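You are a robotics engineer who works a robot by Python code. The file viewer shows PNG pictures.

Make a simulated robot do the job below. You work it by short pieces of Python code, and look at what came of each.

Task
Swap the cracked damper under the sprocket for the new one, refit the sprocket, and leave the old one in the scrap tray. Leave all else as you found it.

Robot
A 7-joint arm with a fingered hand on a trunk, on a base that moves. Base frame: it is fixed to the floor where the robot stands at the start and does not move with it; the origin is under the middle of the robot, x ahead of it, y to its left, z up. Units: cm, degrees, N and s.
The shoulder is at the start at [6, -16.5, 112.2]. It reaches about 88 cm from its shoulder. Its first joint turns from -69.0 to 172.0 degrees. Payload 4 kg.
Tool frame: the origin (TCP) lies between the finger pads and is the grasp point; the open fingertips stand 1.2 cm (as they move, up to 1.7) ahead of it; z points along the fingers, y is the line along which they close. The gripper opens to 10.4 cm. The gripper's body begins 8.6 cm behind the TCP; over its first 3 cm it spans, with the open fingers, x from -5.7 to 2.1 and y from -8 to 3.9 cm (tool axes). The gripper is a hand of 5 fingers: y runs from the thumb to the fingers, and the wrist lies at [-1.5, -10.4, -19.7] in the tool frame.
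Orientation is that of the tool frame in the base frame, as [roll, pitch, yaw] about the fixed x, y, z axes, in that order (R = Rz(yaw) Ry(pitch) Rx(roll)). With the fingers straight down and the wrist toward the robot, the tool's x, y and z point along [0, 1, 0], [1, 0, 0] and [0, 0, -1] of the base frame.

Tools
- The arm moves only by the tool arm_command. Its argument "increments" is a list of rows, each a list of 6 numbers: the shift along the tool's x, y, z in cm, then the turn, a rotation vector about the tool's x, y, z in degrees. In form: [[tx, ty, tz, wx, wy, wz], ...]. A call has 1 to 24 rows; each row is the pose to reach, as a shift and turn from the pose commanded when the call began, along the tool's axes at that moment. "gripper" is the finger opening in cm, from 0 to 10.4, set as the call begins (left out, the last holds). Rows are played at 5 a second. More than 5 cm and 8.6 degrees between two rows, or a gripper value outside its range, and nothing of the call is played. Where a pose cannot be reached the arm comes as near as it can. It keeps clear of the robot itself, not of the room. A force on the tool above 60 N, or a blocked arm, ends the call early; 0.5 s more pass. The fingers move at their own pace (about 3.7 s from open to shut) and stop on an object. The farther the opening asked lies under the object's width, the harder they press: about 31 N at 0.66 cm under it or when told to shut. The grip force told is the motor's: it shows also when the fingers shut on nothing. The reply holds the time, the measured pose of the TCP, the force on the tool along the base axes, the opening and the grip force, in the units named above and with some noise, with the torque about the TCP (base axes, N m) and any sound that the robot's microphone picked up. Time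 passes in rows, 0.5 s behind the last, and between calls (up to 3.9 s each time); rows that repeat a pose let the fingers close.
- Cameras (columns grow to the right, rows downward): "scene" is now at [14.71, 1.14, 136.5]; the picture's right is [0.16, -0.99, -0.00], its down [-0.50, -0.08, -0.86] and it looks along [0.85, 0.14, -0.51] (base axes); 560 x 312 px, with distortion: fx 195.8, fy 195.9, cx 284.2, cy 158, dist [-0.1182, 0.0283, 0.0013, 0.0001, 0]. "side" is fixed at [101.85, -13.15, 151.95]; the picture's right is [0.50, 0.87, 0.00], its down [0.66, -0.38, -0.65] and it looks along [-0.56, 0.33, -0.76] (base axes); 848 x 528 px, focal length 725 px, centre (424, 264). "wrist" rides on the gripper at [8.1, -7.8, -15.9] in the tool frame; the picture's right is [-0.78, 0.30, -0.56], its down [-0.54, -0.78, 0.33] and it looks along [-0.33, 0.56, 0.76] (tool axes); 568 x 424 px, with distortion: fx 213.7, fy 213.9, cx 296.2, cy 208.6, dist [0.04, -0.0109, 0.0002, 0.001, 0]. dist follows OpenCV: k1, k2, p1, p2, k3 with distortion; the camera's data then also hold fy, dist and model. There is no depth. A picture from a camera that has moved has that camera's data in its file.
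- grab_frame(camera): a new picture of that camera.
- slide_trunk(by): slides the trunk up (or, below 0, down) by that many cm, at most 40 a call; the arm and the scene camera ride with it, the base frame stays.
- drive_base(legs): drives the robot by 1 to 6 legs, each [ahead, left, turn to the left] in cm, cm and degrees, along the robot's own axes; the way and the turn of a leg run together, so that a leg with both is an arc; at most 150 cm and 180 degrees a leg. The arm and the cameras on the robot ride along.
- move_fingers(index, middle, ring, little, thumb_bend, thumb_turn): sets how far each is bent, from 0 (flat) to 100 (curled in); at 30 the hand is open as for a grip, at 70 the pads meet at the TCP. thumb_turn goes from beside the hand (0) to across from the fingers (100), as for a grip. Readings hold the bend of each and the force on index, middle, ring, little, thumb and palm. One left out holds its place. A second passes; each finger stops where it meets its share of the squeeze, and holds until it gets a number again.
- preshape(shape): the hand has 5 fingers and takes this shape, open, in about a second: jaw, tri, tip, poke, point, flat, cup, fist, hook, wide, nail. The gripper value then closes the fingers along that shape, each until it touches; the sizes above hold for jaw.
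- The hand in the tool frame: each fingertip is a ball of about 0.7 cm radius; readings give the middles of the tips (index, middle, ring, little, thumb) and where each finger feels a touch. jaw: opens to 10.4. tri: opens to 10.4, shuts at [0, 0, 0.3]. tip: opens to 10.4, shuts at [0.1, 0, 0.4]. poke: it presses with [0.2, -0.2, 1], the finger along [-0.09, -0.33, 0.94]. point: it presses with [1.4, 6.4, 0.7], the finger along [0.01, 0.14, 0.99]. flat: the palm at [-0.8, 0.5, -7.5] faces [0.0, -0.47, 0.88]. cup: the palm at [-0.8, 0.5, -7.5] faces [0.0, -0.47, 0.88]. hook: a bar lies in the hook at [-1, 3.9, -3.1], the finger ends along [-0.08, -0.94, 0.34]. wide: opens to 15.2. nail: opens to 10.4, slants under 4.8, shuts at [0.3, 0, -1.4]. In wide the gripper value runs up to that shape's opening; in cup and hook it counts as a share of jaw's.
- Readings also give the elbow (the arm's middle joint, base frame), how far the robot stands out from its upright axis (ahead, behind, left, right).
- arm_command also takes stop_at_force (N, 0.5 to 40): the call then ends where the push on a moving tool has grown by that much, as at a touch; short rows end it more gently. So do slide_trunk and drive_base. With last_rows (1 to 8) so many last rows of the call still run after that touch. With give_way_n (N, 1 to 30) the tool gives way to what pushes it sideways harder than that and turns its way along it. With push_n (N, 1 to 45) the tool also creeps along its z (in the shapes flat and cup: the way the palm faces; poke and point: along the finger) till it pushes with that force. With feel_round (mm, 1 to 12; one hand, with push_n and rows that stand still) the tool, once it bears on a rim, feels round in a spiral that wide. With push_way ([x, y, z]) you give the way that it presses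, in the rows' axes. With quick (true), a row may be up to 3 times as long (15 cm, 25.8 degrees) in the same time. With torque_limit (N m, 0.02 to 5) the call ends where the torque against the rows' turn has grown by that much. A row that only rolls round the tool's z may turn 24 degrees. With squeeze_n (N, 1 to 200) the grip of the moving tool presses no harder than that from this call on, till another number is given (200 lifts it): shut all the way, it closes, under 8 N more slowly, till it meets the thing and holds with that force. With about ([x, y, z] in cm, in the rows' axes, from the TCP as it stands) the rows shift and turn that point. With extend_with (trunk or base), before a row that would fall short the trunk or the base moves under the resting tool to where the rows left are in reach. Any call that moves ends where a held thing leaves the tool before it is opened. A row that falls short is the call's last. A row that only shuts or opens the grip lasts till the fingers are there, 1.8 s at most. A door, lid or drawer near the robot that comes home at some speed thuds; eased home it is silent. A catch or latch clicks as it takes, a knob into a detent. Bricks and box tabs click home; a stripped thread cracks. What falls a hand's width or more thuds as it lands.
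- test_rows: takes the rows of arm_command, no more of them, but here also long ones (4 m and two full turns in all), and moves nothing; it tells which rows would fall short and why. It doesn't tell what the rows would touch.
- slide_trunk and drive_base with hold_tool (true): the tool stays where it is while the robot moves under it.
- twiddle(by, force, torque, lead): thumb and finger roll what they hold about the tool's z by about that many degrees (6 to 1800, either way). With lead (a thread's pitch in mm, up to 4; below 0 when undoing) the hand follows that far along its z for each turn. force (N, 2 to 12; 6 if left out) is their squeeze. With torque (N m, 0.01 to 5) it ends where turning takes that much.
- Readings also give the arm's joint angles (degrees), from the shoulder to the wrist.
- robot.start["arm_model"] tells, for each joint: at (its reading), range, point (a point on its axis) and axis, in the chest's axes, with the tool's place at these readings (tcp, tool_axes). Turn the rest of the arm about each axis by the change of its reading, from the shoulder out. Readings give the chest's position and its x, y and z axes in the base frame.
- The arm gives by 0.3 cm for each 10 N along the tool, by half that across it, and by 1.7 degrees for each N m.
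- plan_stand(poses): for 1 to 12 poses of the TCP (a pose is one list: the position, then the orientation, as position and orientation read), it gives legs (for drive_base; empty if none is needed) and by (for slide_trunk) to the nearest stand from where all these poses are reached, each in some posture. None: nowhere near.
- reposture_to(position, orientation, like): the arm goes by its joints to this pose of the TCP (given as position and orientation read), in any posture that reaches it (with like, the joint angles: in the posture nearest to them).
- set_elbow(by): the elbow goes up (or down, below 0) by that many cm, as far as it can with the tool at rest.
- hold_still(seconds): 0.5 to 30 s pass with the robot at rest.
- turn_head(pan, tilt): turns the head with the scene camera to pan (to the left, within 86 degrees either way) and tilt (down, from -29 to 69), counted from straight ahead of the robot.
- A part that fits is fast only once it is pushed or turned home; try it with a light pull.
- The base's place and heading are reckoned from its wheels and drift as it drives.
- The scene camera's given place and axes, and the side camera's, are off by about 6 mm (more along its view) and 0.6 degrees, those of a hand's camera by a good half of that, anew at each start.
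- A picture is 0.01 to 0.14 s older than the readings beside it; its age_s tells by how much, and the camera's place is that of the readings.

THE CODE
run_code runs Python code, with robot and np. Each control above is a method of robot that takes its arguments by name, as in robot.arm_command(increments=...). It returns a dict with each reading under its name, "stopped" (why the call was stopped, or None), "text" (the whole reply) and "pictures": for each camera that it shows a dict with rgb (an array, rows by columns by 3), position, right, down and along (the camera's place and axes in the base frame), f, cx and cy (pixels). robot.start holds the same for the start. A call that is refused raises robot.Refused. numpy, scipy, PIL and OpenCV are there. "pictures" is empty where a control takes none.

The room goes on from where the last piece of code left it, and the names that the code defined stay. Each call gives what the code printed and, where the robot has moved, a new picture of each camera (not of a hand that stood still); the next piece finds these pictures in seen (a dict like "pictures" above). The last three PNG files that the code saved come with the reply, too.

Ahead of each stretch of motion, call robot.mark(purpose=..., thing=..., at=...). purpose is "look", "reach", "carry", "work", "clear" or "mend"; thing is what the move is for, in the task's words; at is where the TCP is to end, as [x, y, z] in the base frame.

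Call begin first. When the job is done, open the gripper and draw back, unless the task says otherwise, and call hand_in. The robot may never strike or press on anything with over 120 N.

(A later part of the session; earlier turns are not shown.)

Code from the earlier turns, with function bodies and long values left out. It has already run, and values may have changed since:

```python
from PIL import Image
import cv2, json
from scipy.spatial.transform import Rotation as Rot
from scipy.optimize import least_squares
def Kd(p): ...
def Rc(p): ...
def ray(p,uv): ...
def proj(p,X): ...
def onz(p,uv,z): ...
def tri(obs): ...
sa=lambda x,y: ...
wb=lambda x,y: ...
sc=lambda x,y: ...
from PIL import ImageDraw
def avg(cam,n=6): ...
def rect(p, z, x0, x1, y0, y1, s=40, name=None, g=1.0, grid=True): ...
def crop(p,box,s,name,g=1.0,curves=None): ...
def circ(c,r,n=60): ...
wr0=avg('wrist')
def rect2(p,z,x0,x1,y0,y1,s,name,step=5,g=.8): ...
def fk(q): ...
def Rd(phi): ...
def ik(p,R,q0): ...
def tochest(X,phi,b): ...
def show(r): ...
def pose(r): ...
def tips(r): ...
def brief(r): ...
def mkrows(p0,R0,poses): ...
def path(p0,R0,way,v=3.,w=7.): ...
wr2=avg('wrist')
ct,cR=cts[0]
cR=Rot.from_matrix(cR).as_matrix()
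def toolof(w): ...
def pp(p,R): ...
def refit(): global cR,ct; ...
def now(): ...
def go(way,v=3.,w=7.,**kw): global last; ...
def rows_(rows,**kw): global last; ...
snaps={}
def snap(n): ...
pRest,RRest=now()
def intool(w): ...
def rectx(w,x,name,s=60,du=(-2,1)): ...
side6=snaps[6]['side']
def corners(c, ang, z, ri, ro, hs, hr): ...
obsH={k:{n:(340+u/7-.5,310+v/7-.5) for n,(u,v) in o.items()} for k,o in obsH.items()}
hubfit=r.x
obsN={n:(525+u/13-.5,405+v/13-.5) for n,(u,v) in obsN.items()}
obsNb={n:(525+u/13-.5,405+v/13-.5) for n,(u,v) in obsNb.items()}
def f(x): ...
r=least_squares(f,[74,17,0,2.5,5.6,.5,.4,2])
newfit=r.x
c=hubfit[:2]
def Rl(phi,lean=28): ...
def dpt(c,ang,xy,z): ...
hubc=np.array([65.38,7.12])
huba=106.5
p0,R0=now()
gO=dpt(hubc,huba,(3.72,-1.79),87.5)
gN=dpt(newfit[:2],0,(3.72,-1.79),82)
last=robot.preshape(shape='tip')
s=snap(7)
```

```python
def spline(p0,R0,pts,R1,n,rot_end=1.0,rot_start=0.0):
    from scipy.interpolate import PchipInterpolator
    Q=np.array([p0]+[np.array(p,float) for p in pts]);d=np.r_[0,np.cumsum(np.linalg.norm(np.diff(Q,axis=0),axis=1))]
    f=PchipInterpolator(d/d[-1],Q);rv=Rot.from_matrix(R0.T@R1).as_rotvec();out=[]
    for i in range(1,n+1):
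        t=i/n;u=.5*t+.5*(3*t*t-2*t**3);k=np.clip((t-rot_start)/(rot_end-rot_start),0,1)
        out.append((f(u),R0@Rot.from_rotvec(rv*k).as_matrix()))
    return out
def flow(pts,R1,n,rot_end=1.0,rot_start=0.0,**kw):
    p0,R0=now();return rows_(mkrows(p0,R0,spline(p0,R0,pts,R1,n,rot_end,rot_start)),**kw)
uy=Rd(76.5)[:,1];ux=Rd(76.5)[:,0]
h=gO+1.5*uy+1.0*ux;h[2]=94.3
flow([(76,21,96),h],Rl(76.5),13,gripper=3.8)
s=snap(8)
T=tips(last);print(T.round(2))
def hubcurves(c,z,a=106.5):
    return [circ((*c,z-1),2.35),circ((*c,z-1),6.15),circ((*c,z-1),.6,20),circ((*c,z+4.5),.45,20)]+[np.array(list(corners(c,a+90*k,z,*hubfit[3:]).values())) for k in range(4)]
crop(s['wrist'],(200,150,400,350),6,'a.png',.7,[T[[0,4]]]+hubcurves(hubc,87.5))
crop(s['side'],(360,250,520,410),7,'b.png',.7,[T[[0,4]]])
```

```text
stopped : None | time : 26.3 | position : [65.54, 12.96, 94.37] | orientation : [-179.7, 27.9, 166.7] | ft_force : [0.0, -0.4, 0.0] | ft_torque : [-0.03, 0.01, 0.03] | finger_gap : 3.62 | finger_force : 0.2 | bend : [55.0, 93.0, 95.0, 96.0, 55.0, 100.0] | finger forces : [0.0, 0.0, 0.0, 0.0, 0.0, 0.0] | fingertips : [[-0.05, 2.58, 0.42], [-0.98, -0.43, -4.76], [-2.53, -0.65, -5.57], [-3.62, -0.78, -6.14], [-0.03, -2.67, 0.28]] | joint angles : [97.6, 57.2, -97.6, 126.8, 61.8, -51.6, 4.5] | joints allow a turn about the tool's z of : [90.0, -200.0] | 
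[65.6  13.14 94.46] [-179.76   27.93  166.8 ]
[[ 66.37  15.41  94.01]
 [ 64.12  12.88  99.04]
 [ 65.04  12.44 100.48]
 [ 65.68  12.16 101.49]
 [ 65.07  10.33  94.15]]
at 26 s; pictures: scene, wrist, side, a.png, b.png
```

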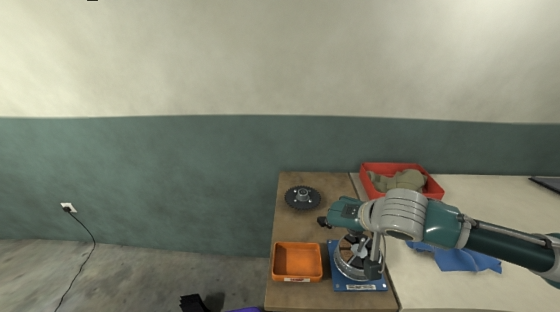

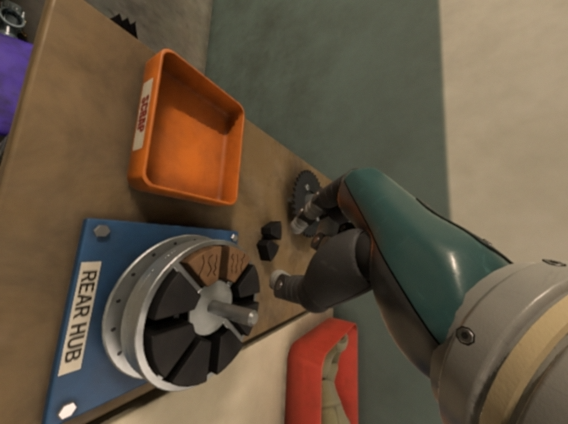

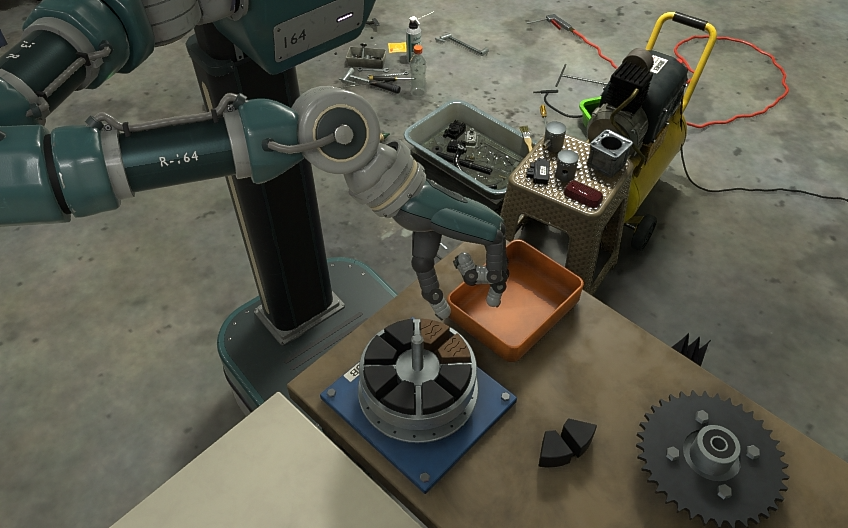

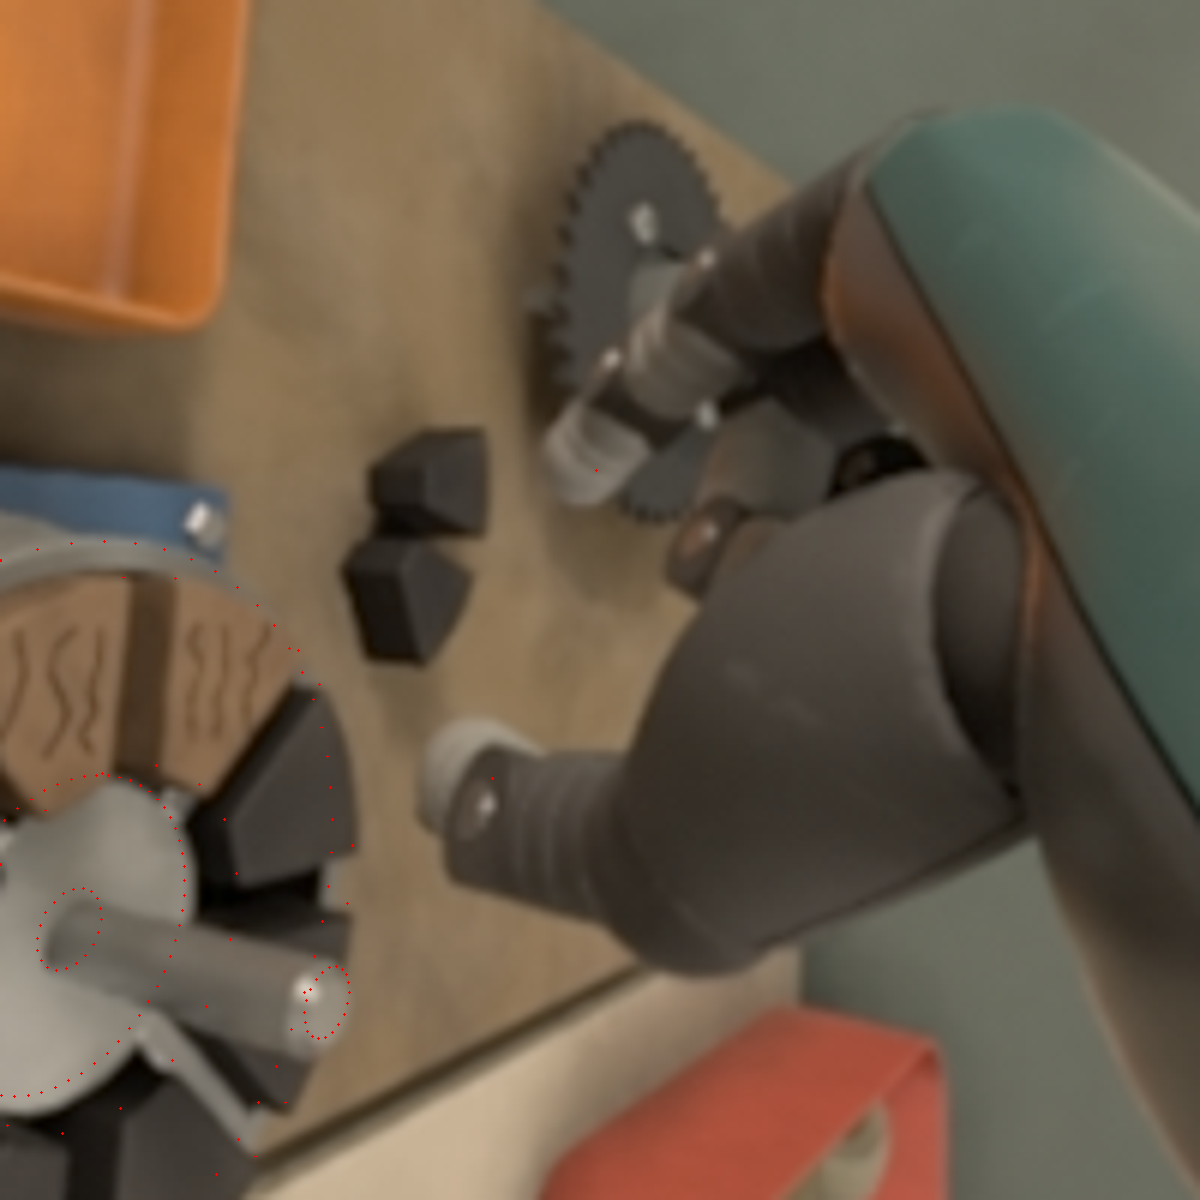

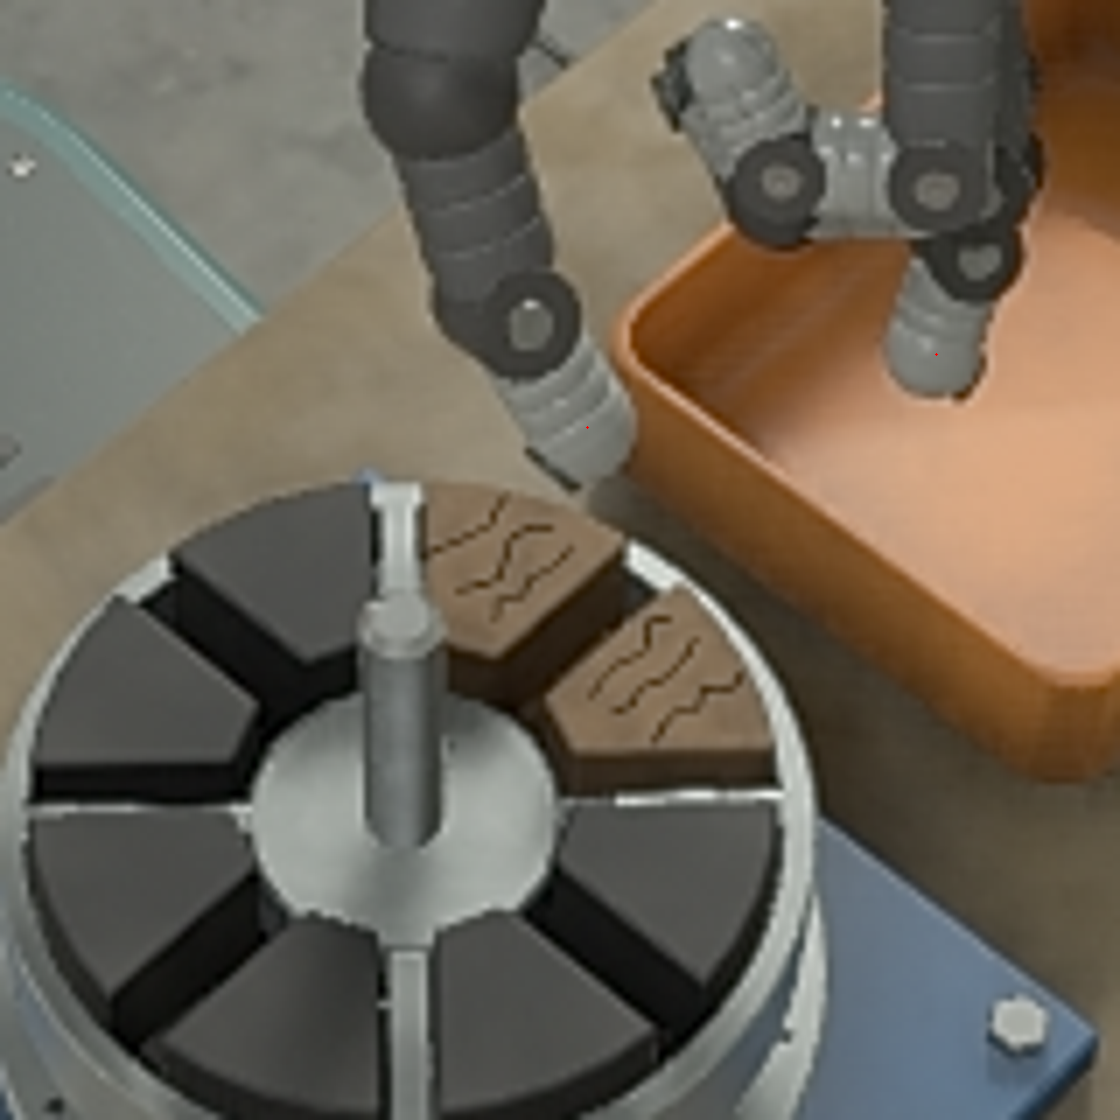

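```python
hubc=np.array([65.43,7.05])
tm=np.array([-.04,-.045,.35])
def tcp_for(mid,R): return np.array(mid)-R@tm
RO=Rl(76.5)
mO=dpt(hubc,huba,(3.72,-1.79),87.6)+.05*uy
flow([tcp_for(mO+[0,0,3]+.35*uy+.2*ux,RO),tcp_for(mO+[0,0,1.3],RO)],RO,6)
s=snap(9)
T=tips(last);print(T.round(2))
crop(s['wrist'],(190,180,350,340),7,'a.png',.7,[T[[0,4]]]+hubcurves(hubc,87.9))
crop(s['side'],(380,280,500,400),9,'b.png',.7,[T[[0,4]],T[[0,4]]-[0,0,1.3]])
```

```text
stopped : None | time : 27.8 | position : [65.58, 11.12, 89.18] | orientation : [179.6, 27.7, 166.4] | ft_force : [-0.1, 0.0, -1.1] | ft_torque : [0.01, 0.01, 0.0] | finger_gap : 3.62 | finger_force : 0.0 | bend : [55.0, 93.0, 95.0, 96.0, 55.0, 100.0] | finger forces : [0.1, 0.0, 0.0, 0.0, 0.0, 0.0] | fingertips : [[-0.05, 2.58, 0.42], [-0.98, -0.43, -4.76], [-2.53, -0.65, -5.57], [-3.62, -0.78, -6.14], [-0.03, -2.67, 0.28]] | joint angles : [92.4, 60.4, -101.8, 126.7, 53.5, -45.4, 5.5] | joints allow a turn about the tool's z of : [90.0, -210.0] | 
[65.73 11.13 89.08] [179.69  27.79 166.37]
[[66.41 13.58 88.85]
 [64.17 10.99 93.85]
 [65.08 10.53 95.28]
 [65.73 10.24 96.29]
 [65.11  8.49 88.93]]
at 28 s; pictures: scene, wrist, side, a.png, b.png
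```

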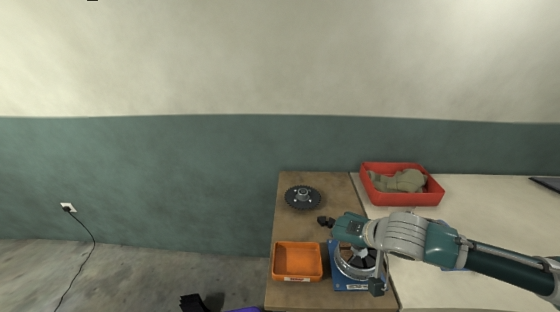

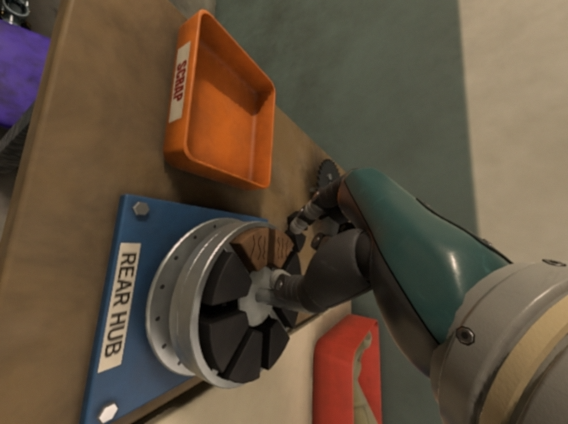

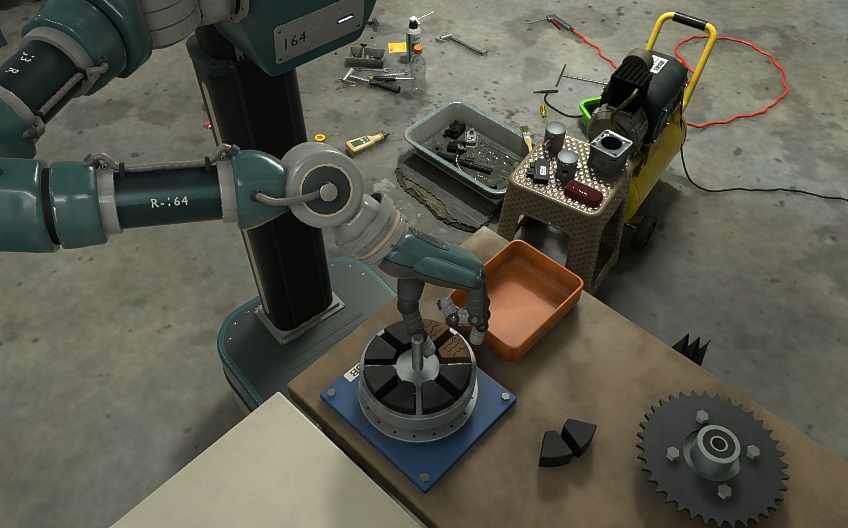

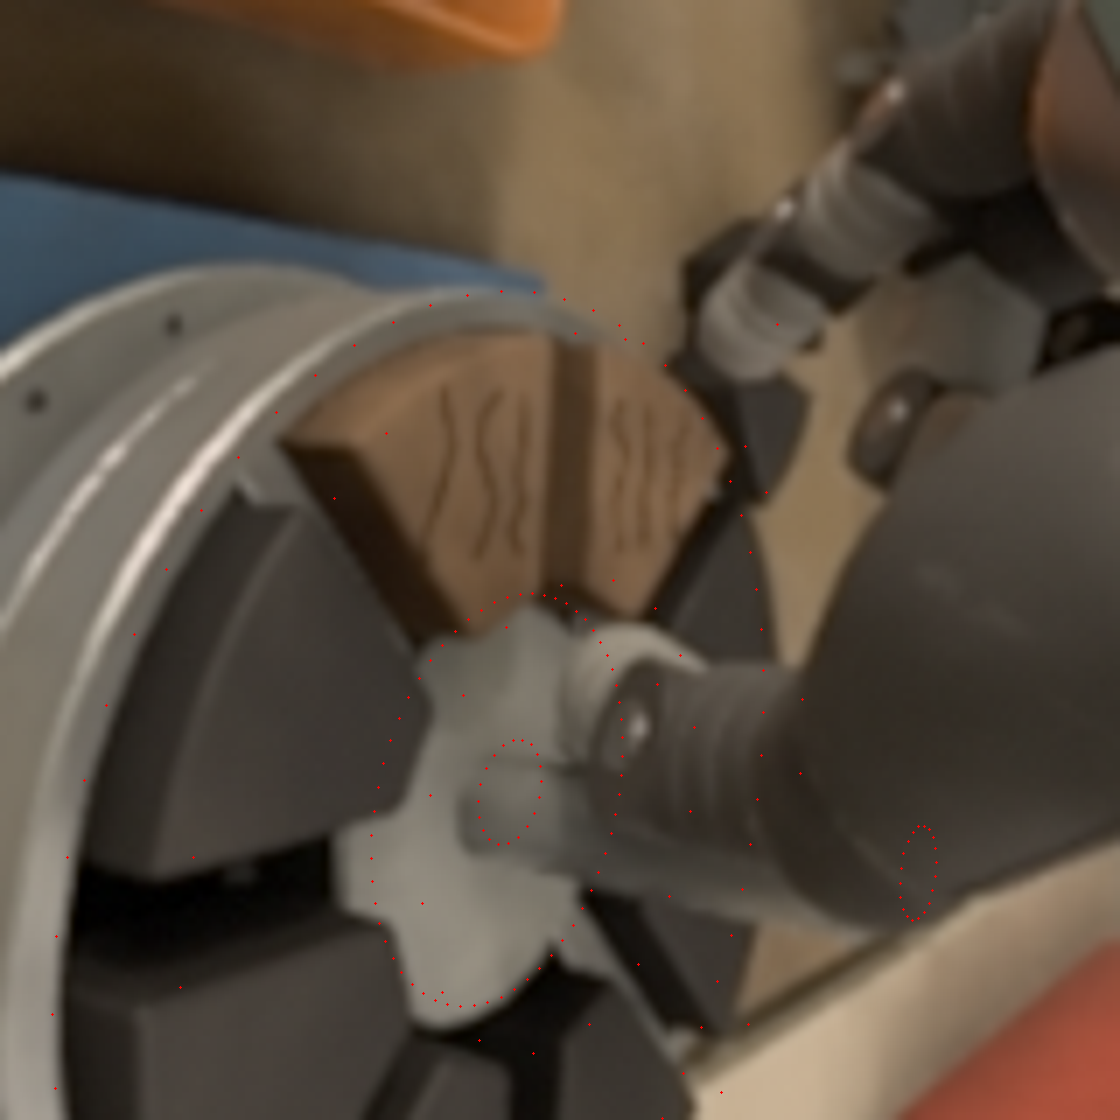

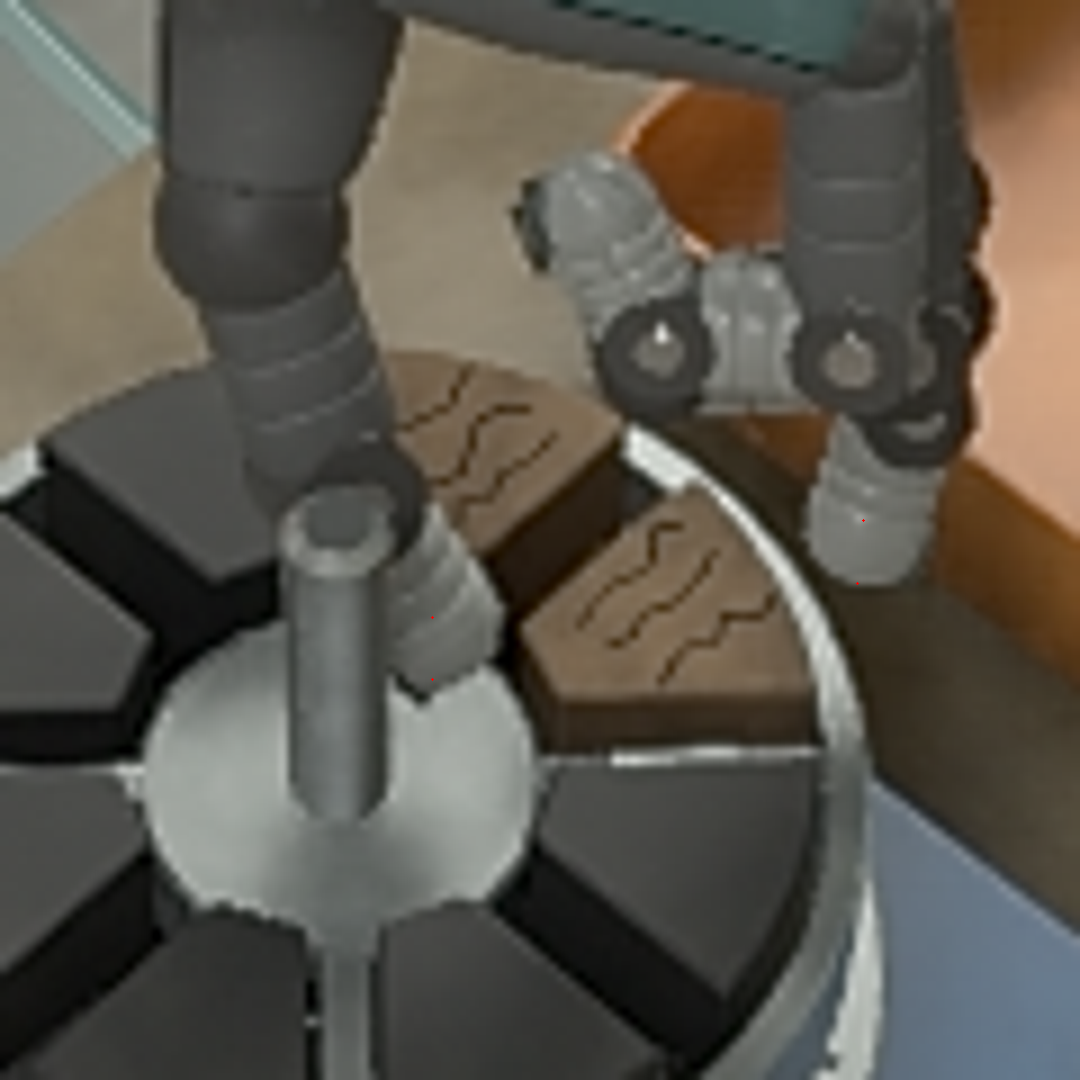

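```python
def rel(ds,**kw):
    p0,R0=now()
    return rows_([np.r_[R0.T@np.array(d[:3],float),R0.T@np.array(d[3:] if len(d)>3 else [0,0,0],float)] for d in ds],**kw)
rel([(.15,.07,-.15),(.25,.12,-.4)]+[(.25,.12,-.4-.2*i) for i in range(1,8)],stop_at_force=2.5)
s=snap(10)
T=tips(last);print(T.round(2))
crop(s['wrist'],(200,180,360,340),7,'a.png',.7,[T[[0,4]]])
crop(s['side'],(380,280,500,400),9,'b.png',.7,[T[[0,4]]])
```

```text
stopped : stopped in row 7: the force on the tool changed by as much as was asked; the commanded pose now lies on the row's line, as far along as the tool got | time : 29.7 | position : [65.79, 11.36, 88.4] | orientation : [179.6, 27.8, 166.3] | ft_force : [-0.6, 0.4, 0.0] | ft_torque : [0.01, 0.01, -0.06] | finger_gap : 3.62 | finger_force : 0.0 | bend : [55.0, 93.0, 95.0, 96.0, 55.0, 100.0] | finger forces : [0.0, 0.0, 0.1, 0.0, 1.0, 0.1] | fingertips : [[-0.05, 2.58, 0.42], [-0.98, -0.43, -4.76], [-2.53, -0.65, -5.57], [-3.62, -0.78, -6.14], [-0.03, -2.67, 0.28]] | touch : [None, None, None, None, [-0.79, -3.91, -1.3]] | joint angles : [91.1, 59.9, -101.8, 126.0, 52.0, -44.9, 6.0] | joints allow a turn about the tool's z of : [90.0, -210.0] | stopped in row 7 : the force on the tool changed by as much as was asked; the commanded pose now lies on the row's line, as far along as the tool got | 
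[65.96 11.26 88.42] [179.65  27.94 166.3 ]
[[66.63 13.81 88.07]
 [64.37 11.23 93.06]
 [65.28 10.78 94.5 ]
 [65.93 10.48 95.51]
 [65.32  8.73 88.15]]
at 30 s; pictures: scene, wrist, side, a.png, b.png
```

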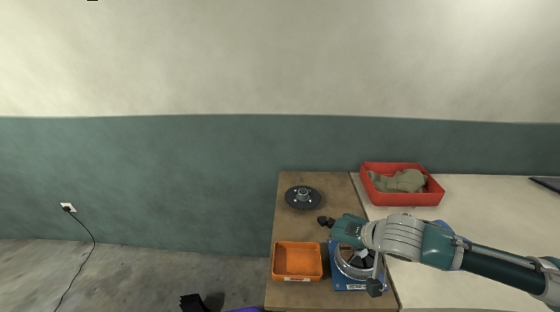

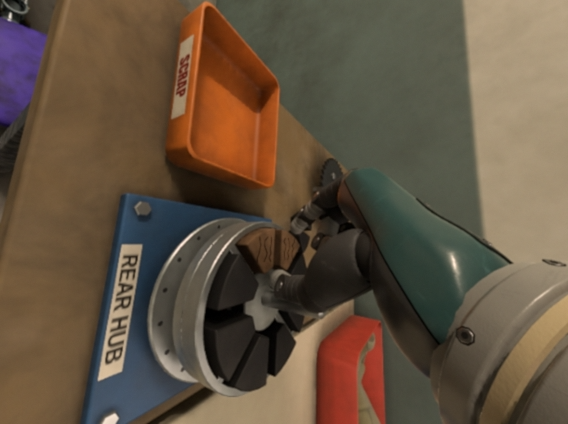

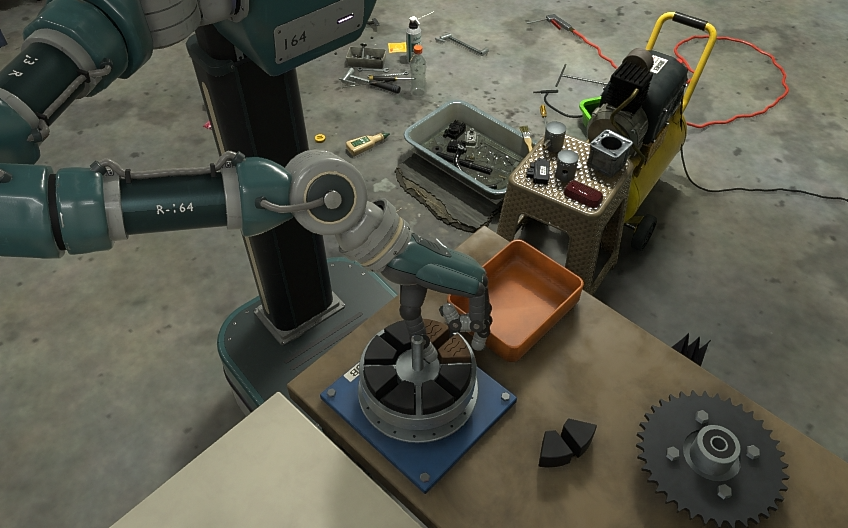

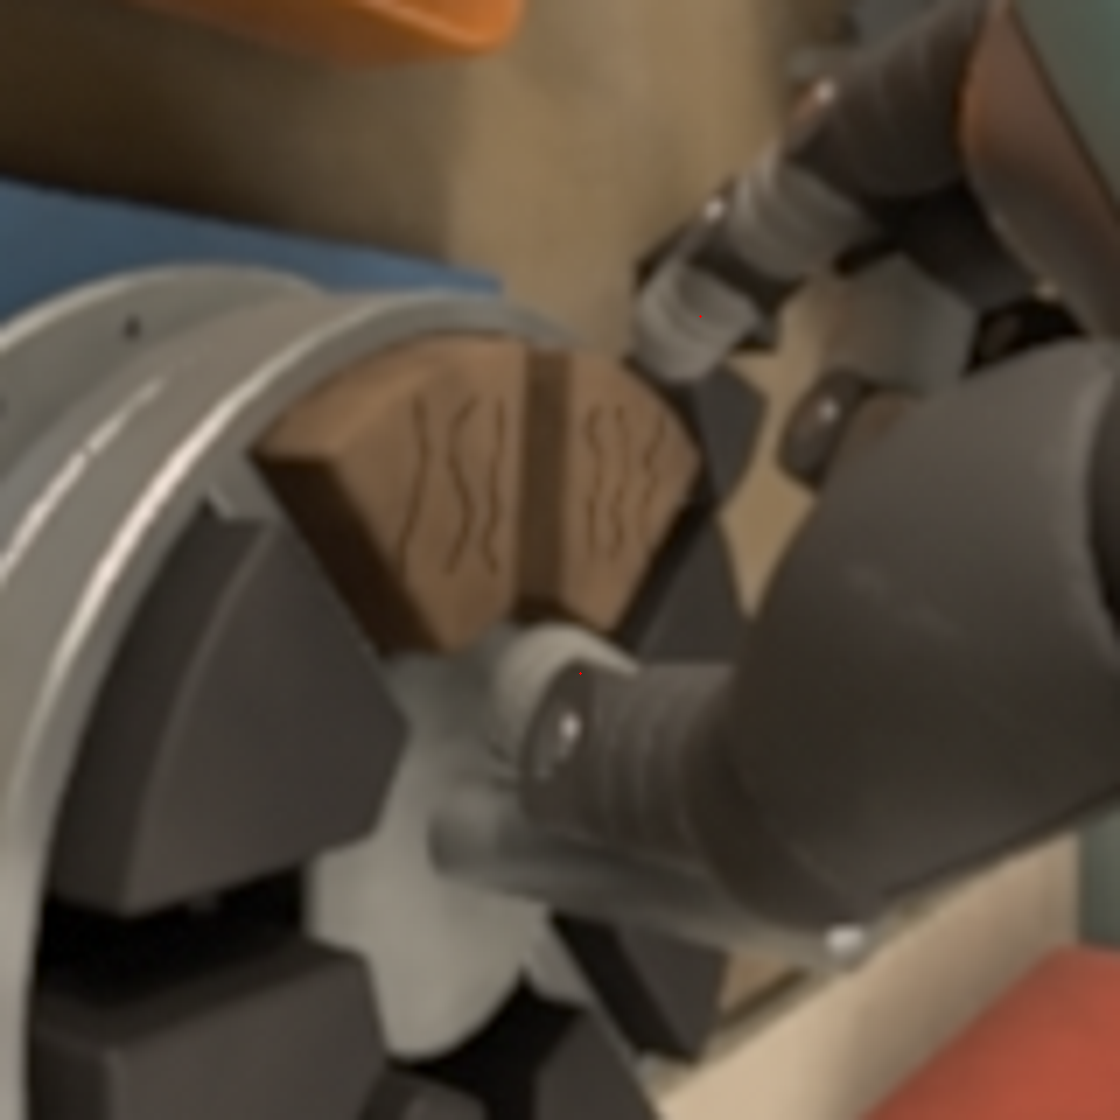

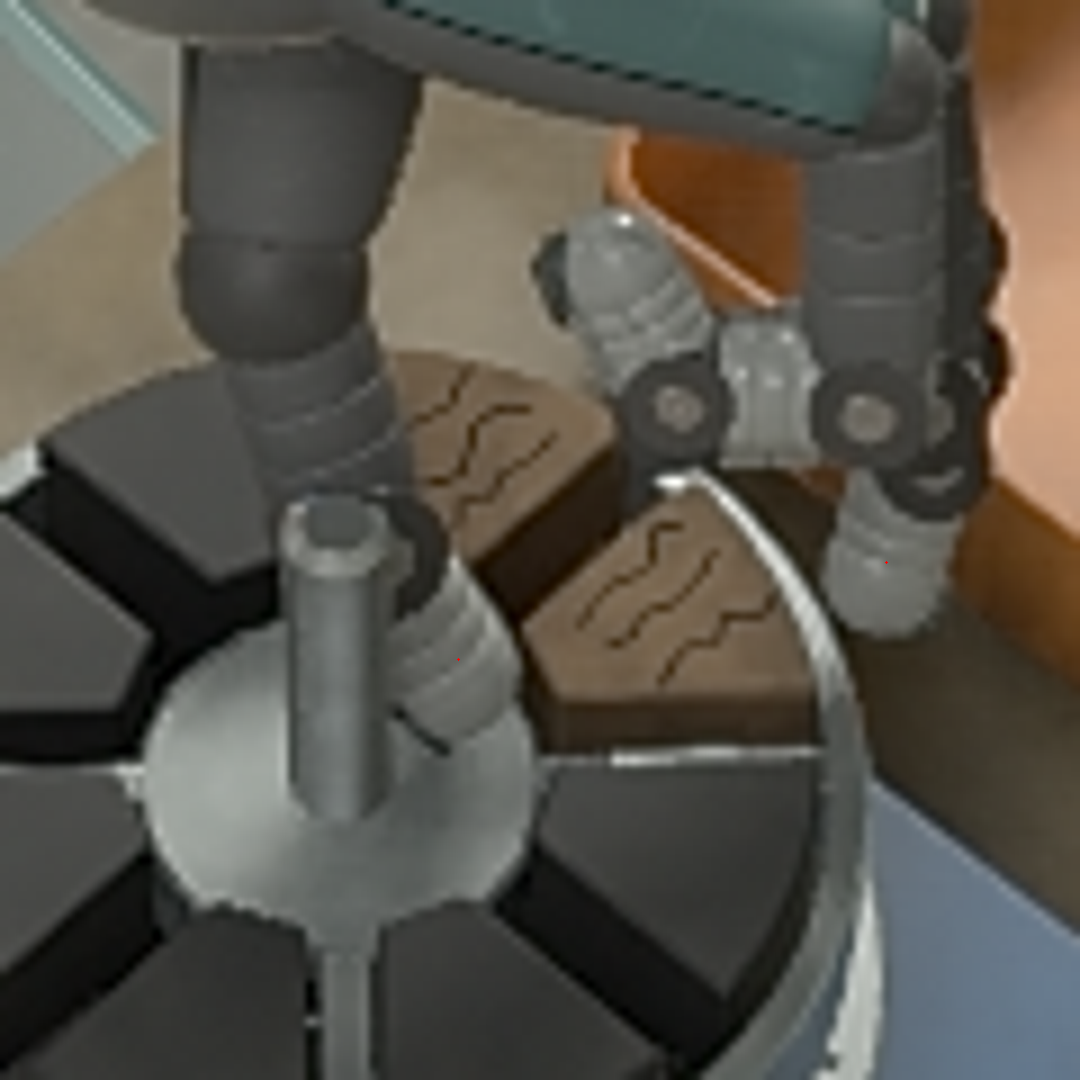

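```python
rel([(0,.1,-.1*i) for i in range(1,10)],stop_at_force=4)
s=snap(11)
T=tips(last);print(T.round(2))
crop(s['wrist'],(200,180,360,340),7,'a.png',.7,[T[[0,4]]])
crop(s['side'],(380,280,500,400),9,'b.png',.7,[T[[0,4]]])
```

```text
stopped : stopped in row 4: the force on the tool changed by as much as was asked; the commanded pose now lies on the row's line, as far along as the tool got | time : 31.0 | position : [65.85, 11.38, 88.2] | orientation : [179.7, 27.8, 166.3] | ft_force : [-0.8, -0.3, 1.2] | ft_torque : [-0.05, -0.02, -0.01] | finger_gap : 3.7 | finger_force : 0.1 | bend : [55.0, 93.0, 95.0, 96.0, 55.0, 100.0] | finger forces : [0.0, 0.0, 0.0, 0.0, 1.5, 0.0] | fingertips : [[-0.05, 2.58, 0.42], [-0.98, -0.43, -4.76], [-2.53, -0.65, -5.57], [-3.62, -0.78, -6.14], [-0.03, -2.67, 0.28]] | touch : [None, None, None, None, [0.33, -3.07, 1.27]] | joint angles : [91.0, 59.6, -101.7, 125.8, 51.9, -45.0, 6.2] | joints allow a turn about the tool's z of : [90.0, -210.0] | stopped in row 4 : the force on the tool changed by as much as was asked; the commanded pose now lies on the row's line, as far along as the tool got | 
[65.9  11.56 88.33] [179.72  27.85 166.39]
[[66.69 13.83 87.86]
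 [64.43 11.26 92.87]
 [65.34 10.8  94.3 ]
 [65.99 10.51 95.32]
 [65.38  8.75 87.95]]
at 31 s; pictures: scene, wrist, side, a.png, b.png
```

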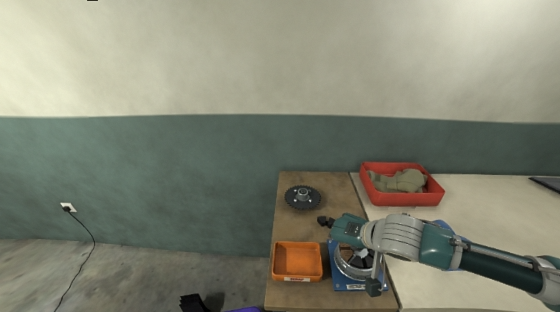

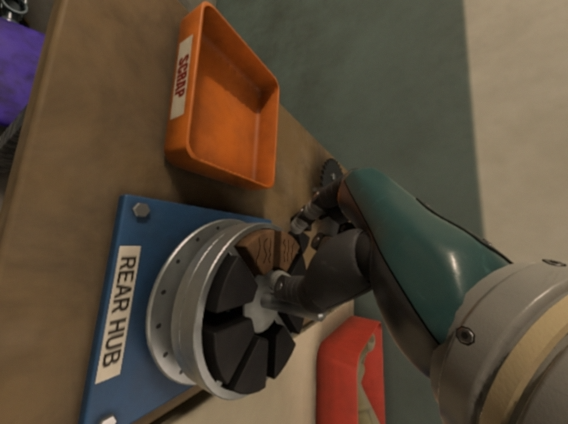

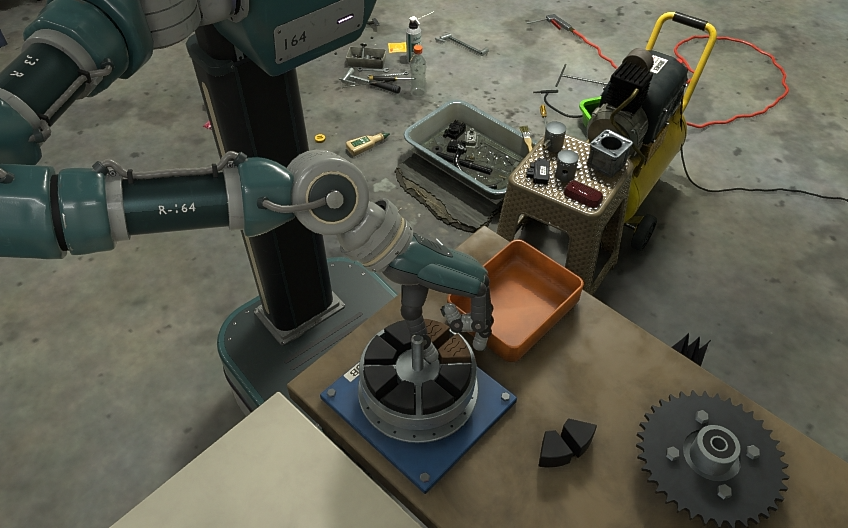

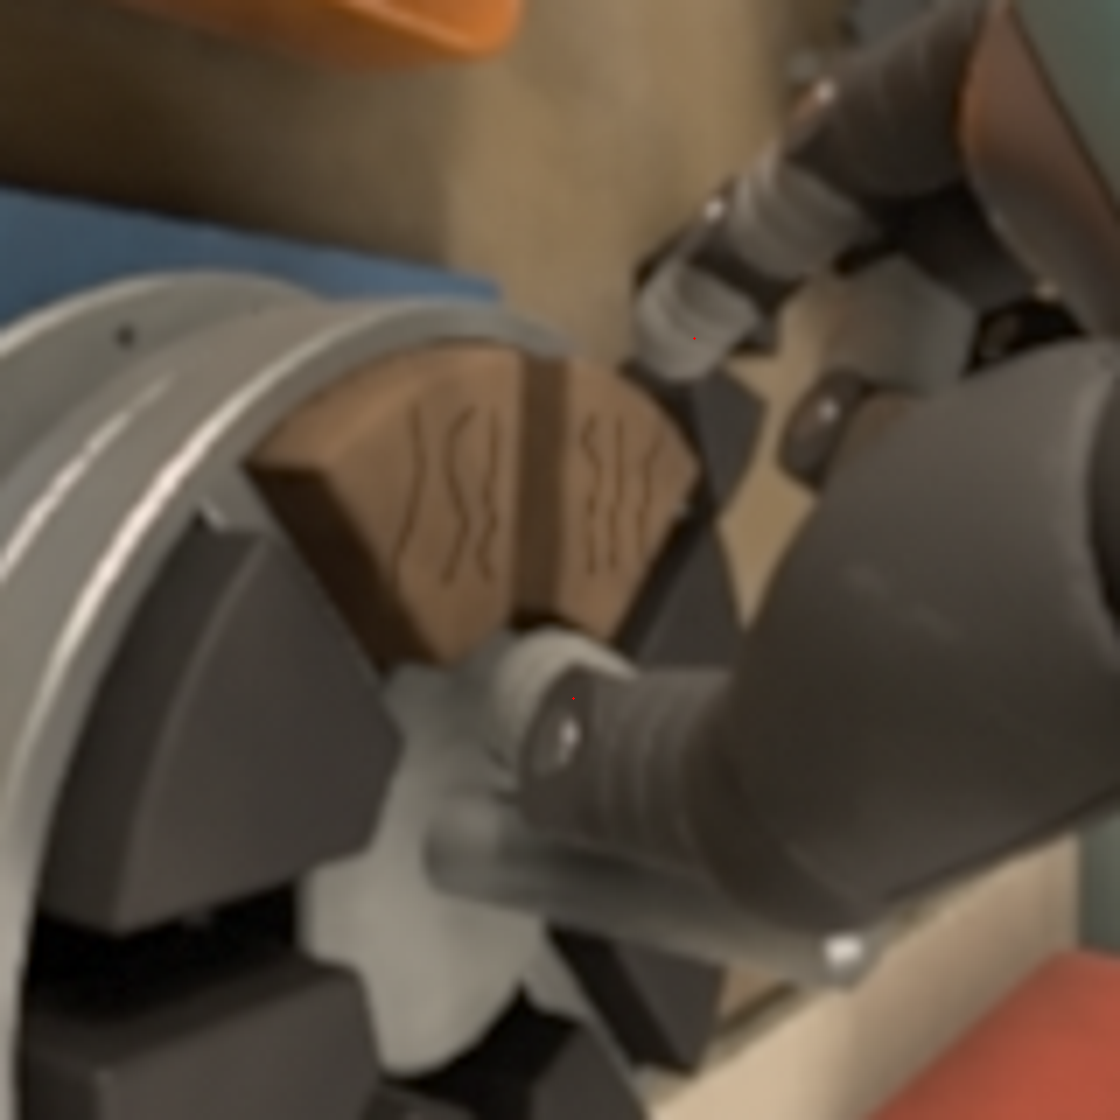

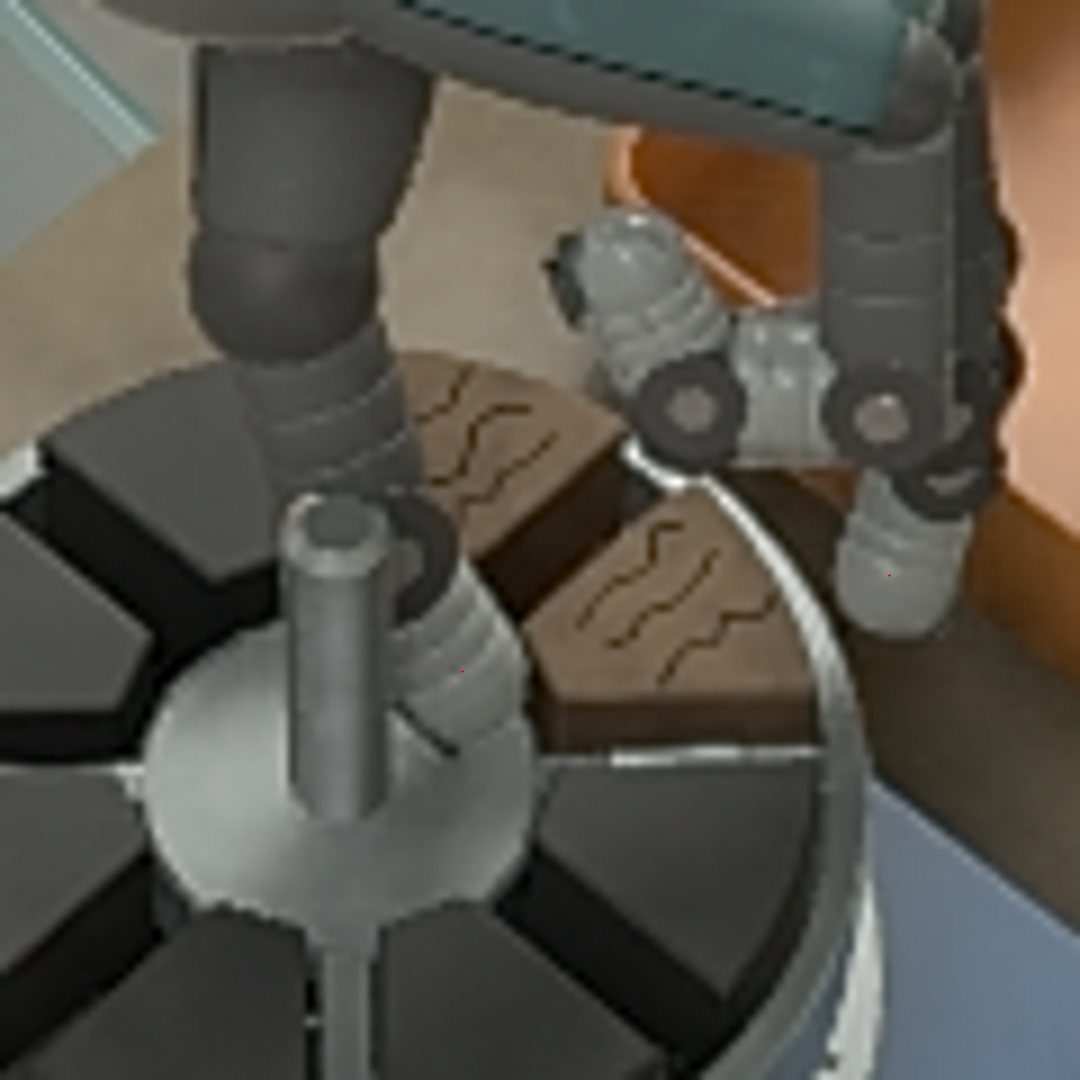

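```python
w=snaps[11]['wrist']
crop(w,(170,210,320,410),6,'a.png',.6)
rect(side6,86.5,58,72,0,14,80,'b.png',.6)
```

```text
at 31 s; pictures: a.png, b.png
```

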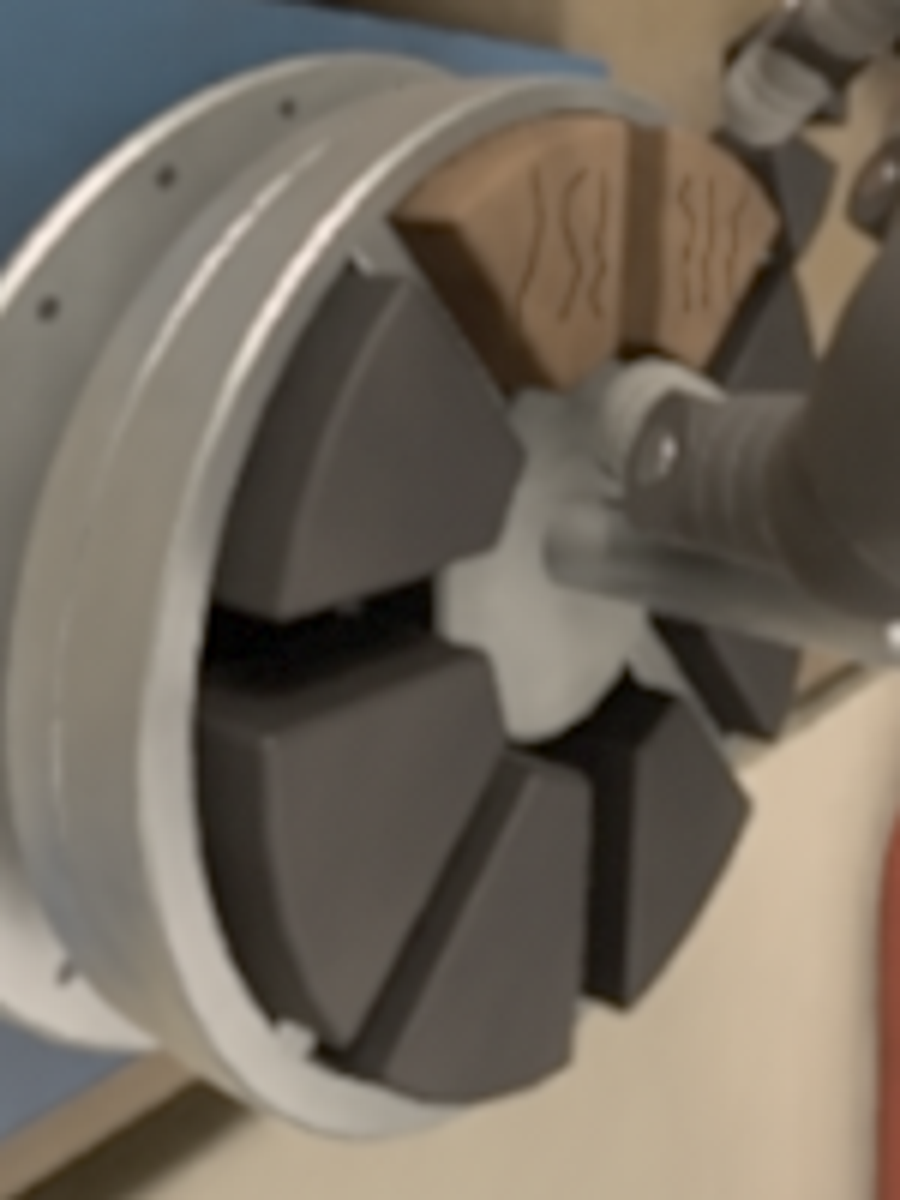

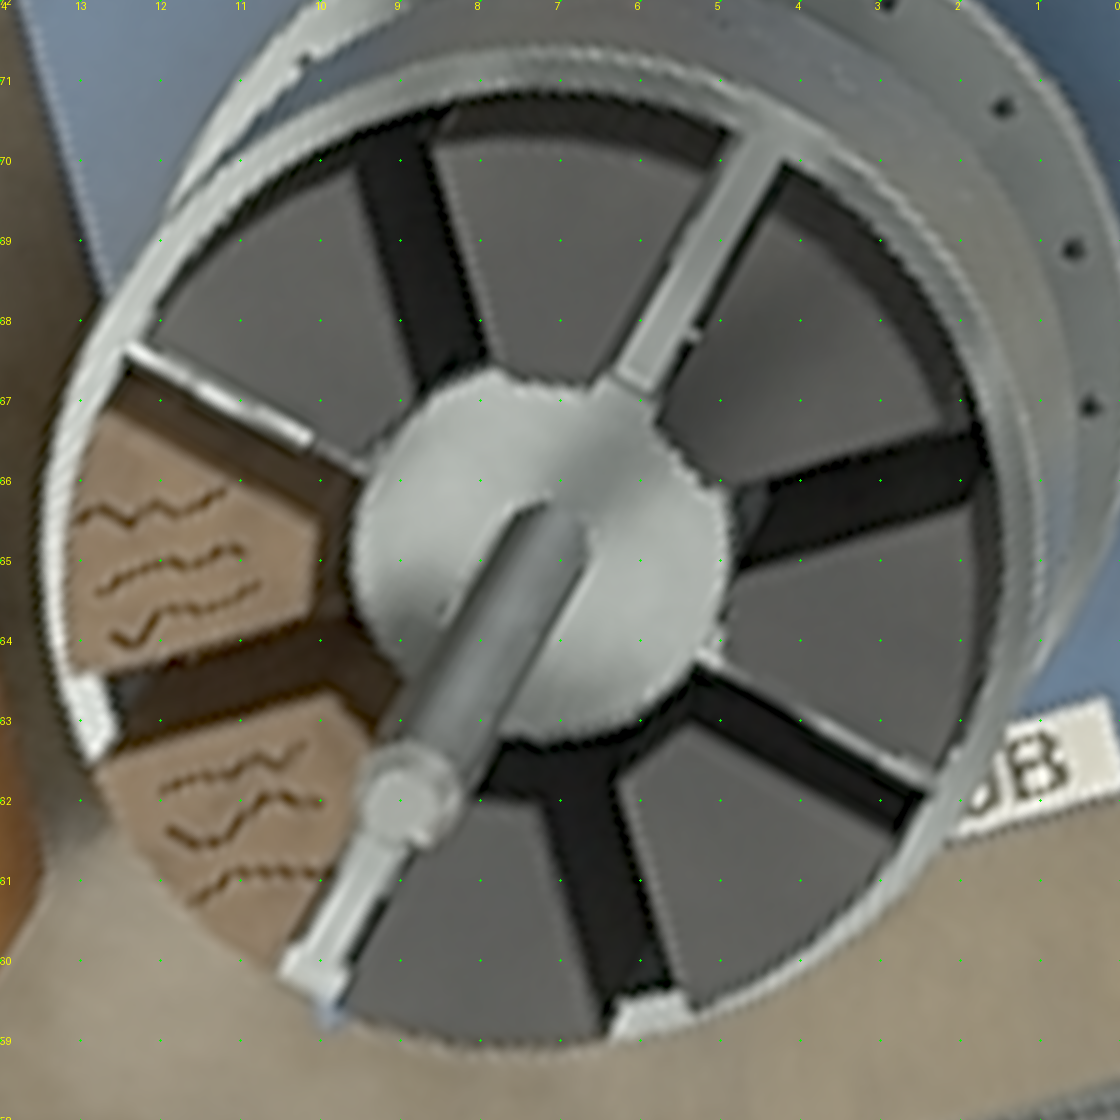

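```python
p0,R0=now()
piv=p0+R0@np.array([.33,-3.07,1.27])
Q=Rot.from_rotvec(np.radians(3)*ux).as_matrix()
p1=piv+Q@(p0-piv)-.15*uy+[0,0,-.03];R1=Q@R0
go([(p1,R1)],w=1.6)
rows_([[0]*6]*3,gripper=0,squeeze_n=9)
s=snap(12)
T=tips(last);print(T.round(2))
crop(s['wrist'],(200,180,360,340),7,'a.png',.7,[T[[0,4]]])
crop(s['side'],(380,280,500,400),9,'b.png',.7,[T[[0,4]]])
```

```text
stopped : None | time : 31.8 | position : [65.89, 11.31, 88.05] | orientation : [-176.5, 27.8, 168.1] | ft_force : [-0.2, 0.0, 2.9] | ft_torque : [-0.04, 0.06, -0.02] | finger_gap : 3.65 | finger_force : 0.1 | bend : [55.0, 93.0, 95.0, 96.0, 55.0, 100.0] | finger forces : [0.1, 0.0, 0.0, 0.0, 2.6, 0.0] | fingertips : [[-0.05, 2.58, 0.42], [-0.98, -0.43, -4.76], [-2.53, -0.65, -5.57], [-3.62, -0.78, -6.14], [0.0, -2.61, 0.25]] | touch : [None, None, None, None, [0.27, -3.05, 1.14]] | joint angles : [92.1, 57.9, -102.2, 125.2, 53.8, -48.1, 4.9] | joints allow a turn about the tool's z of : [90.0, -210.0] | 
stopped : None | time : 33.5 | position : [65.9, 11.28, 88.03] | orientation : [-176.8, 27.7, 168.0] | ft_force : [0.0, -0.3, 2.4] | mean force : [0.11, 0.05, 2.61] | ft_torque : [-0.02, 0.01, -0.03] | finger_gap : 2.85 | finger_force : 9.0 | bend : [60.0, 99.0, 100.0, 100.0, 58.0, 100.0] | finger forces : [9.1, 0.0, 0.1, 0.0, 9.1, 0.0] | fingertips : [[0.05, 1.87, 0.37], [-0.73, -0.43, -5.6], [-2.49, -0.58, -6.35], [-3.59, -0.71, -6.89], [-0.19, -2.2, 0.35]] | touch : [[-0.04, 1.45, 0.51], None, None, None, [0.11, -1.81, 0.57]] | joint angles : [92.0, 57.9, -102.2, 125.1, 53.8, -48.1, 4.9] | joints allow a turn about the tool's z of : [90.0, -210.0] | 
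[65.94 11.28 88.25] [-176.58   27.8   168.11]
[[66.46 13.05 87.59]
 [63.95 11.57 93.34]
 [65.11 11.22 94.83]
 [65.8  10.97 95.82]
 [65.71  9.06 87.92]]
at 34 s; pictures: scene, wrist, side, a.png, b.png
```

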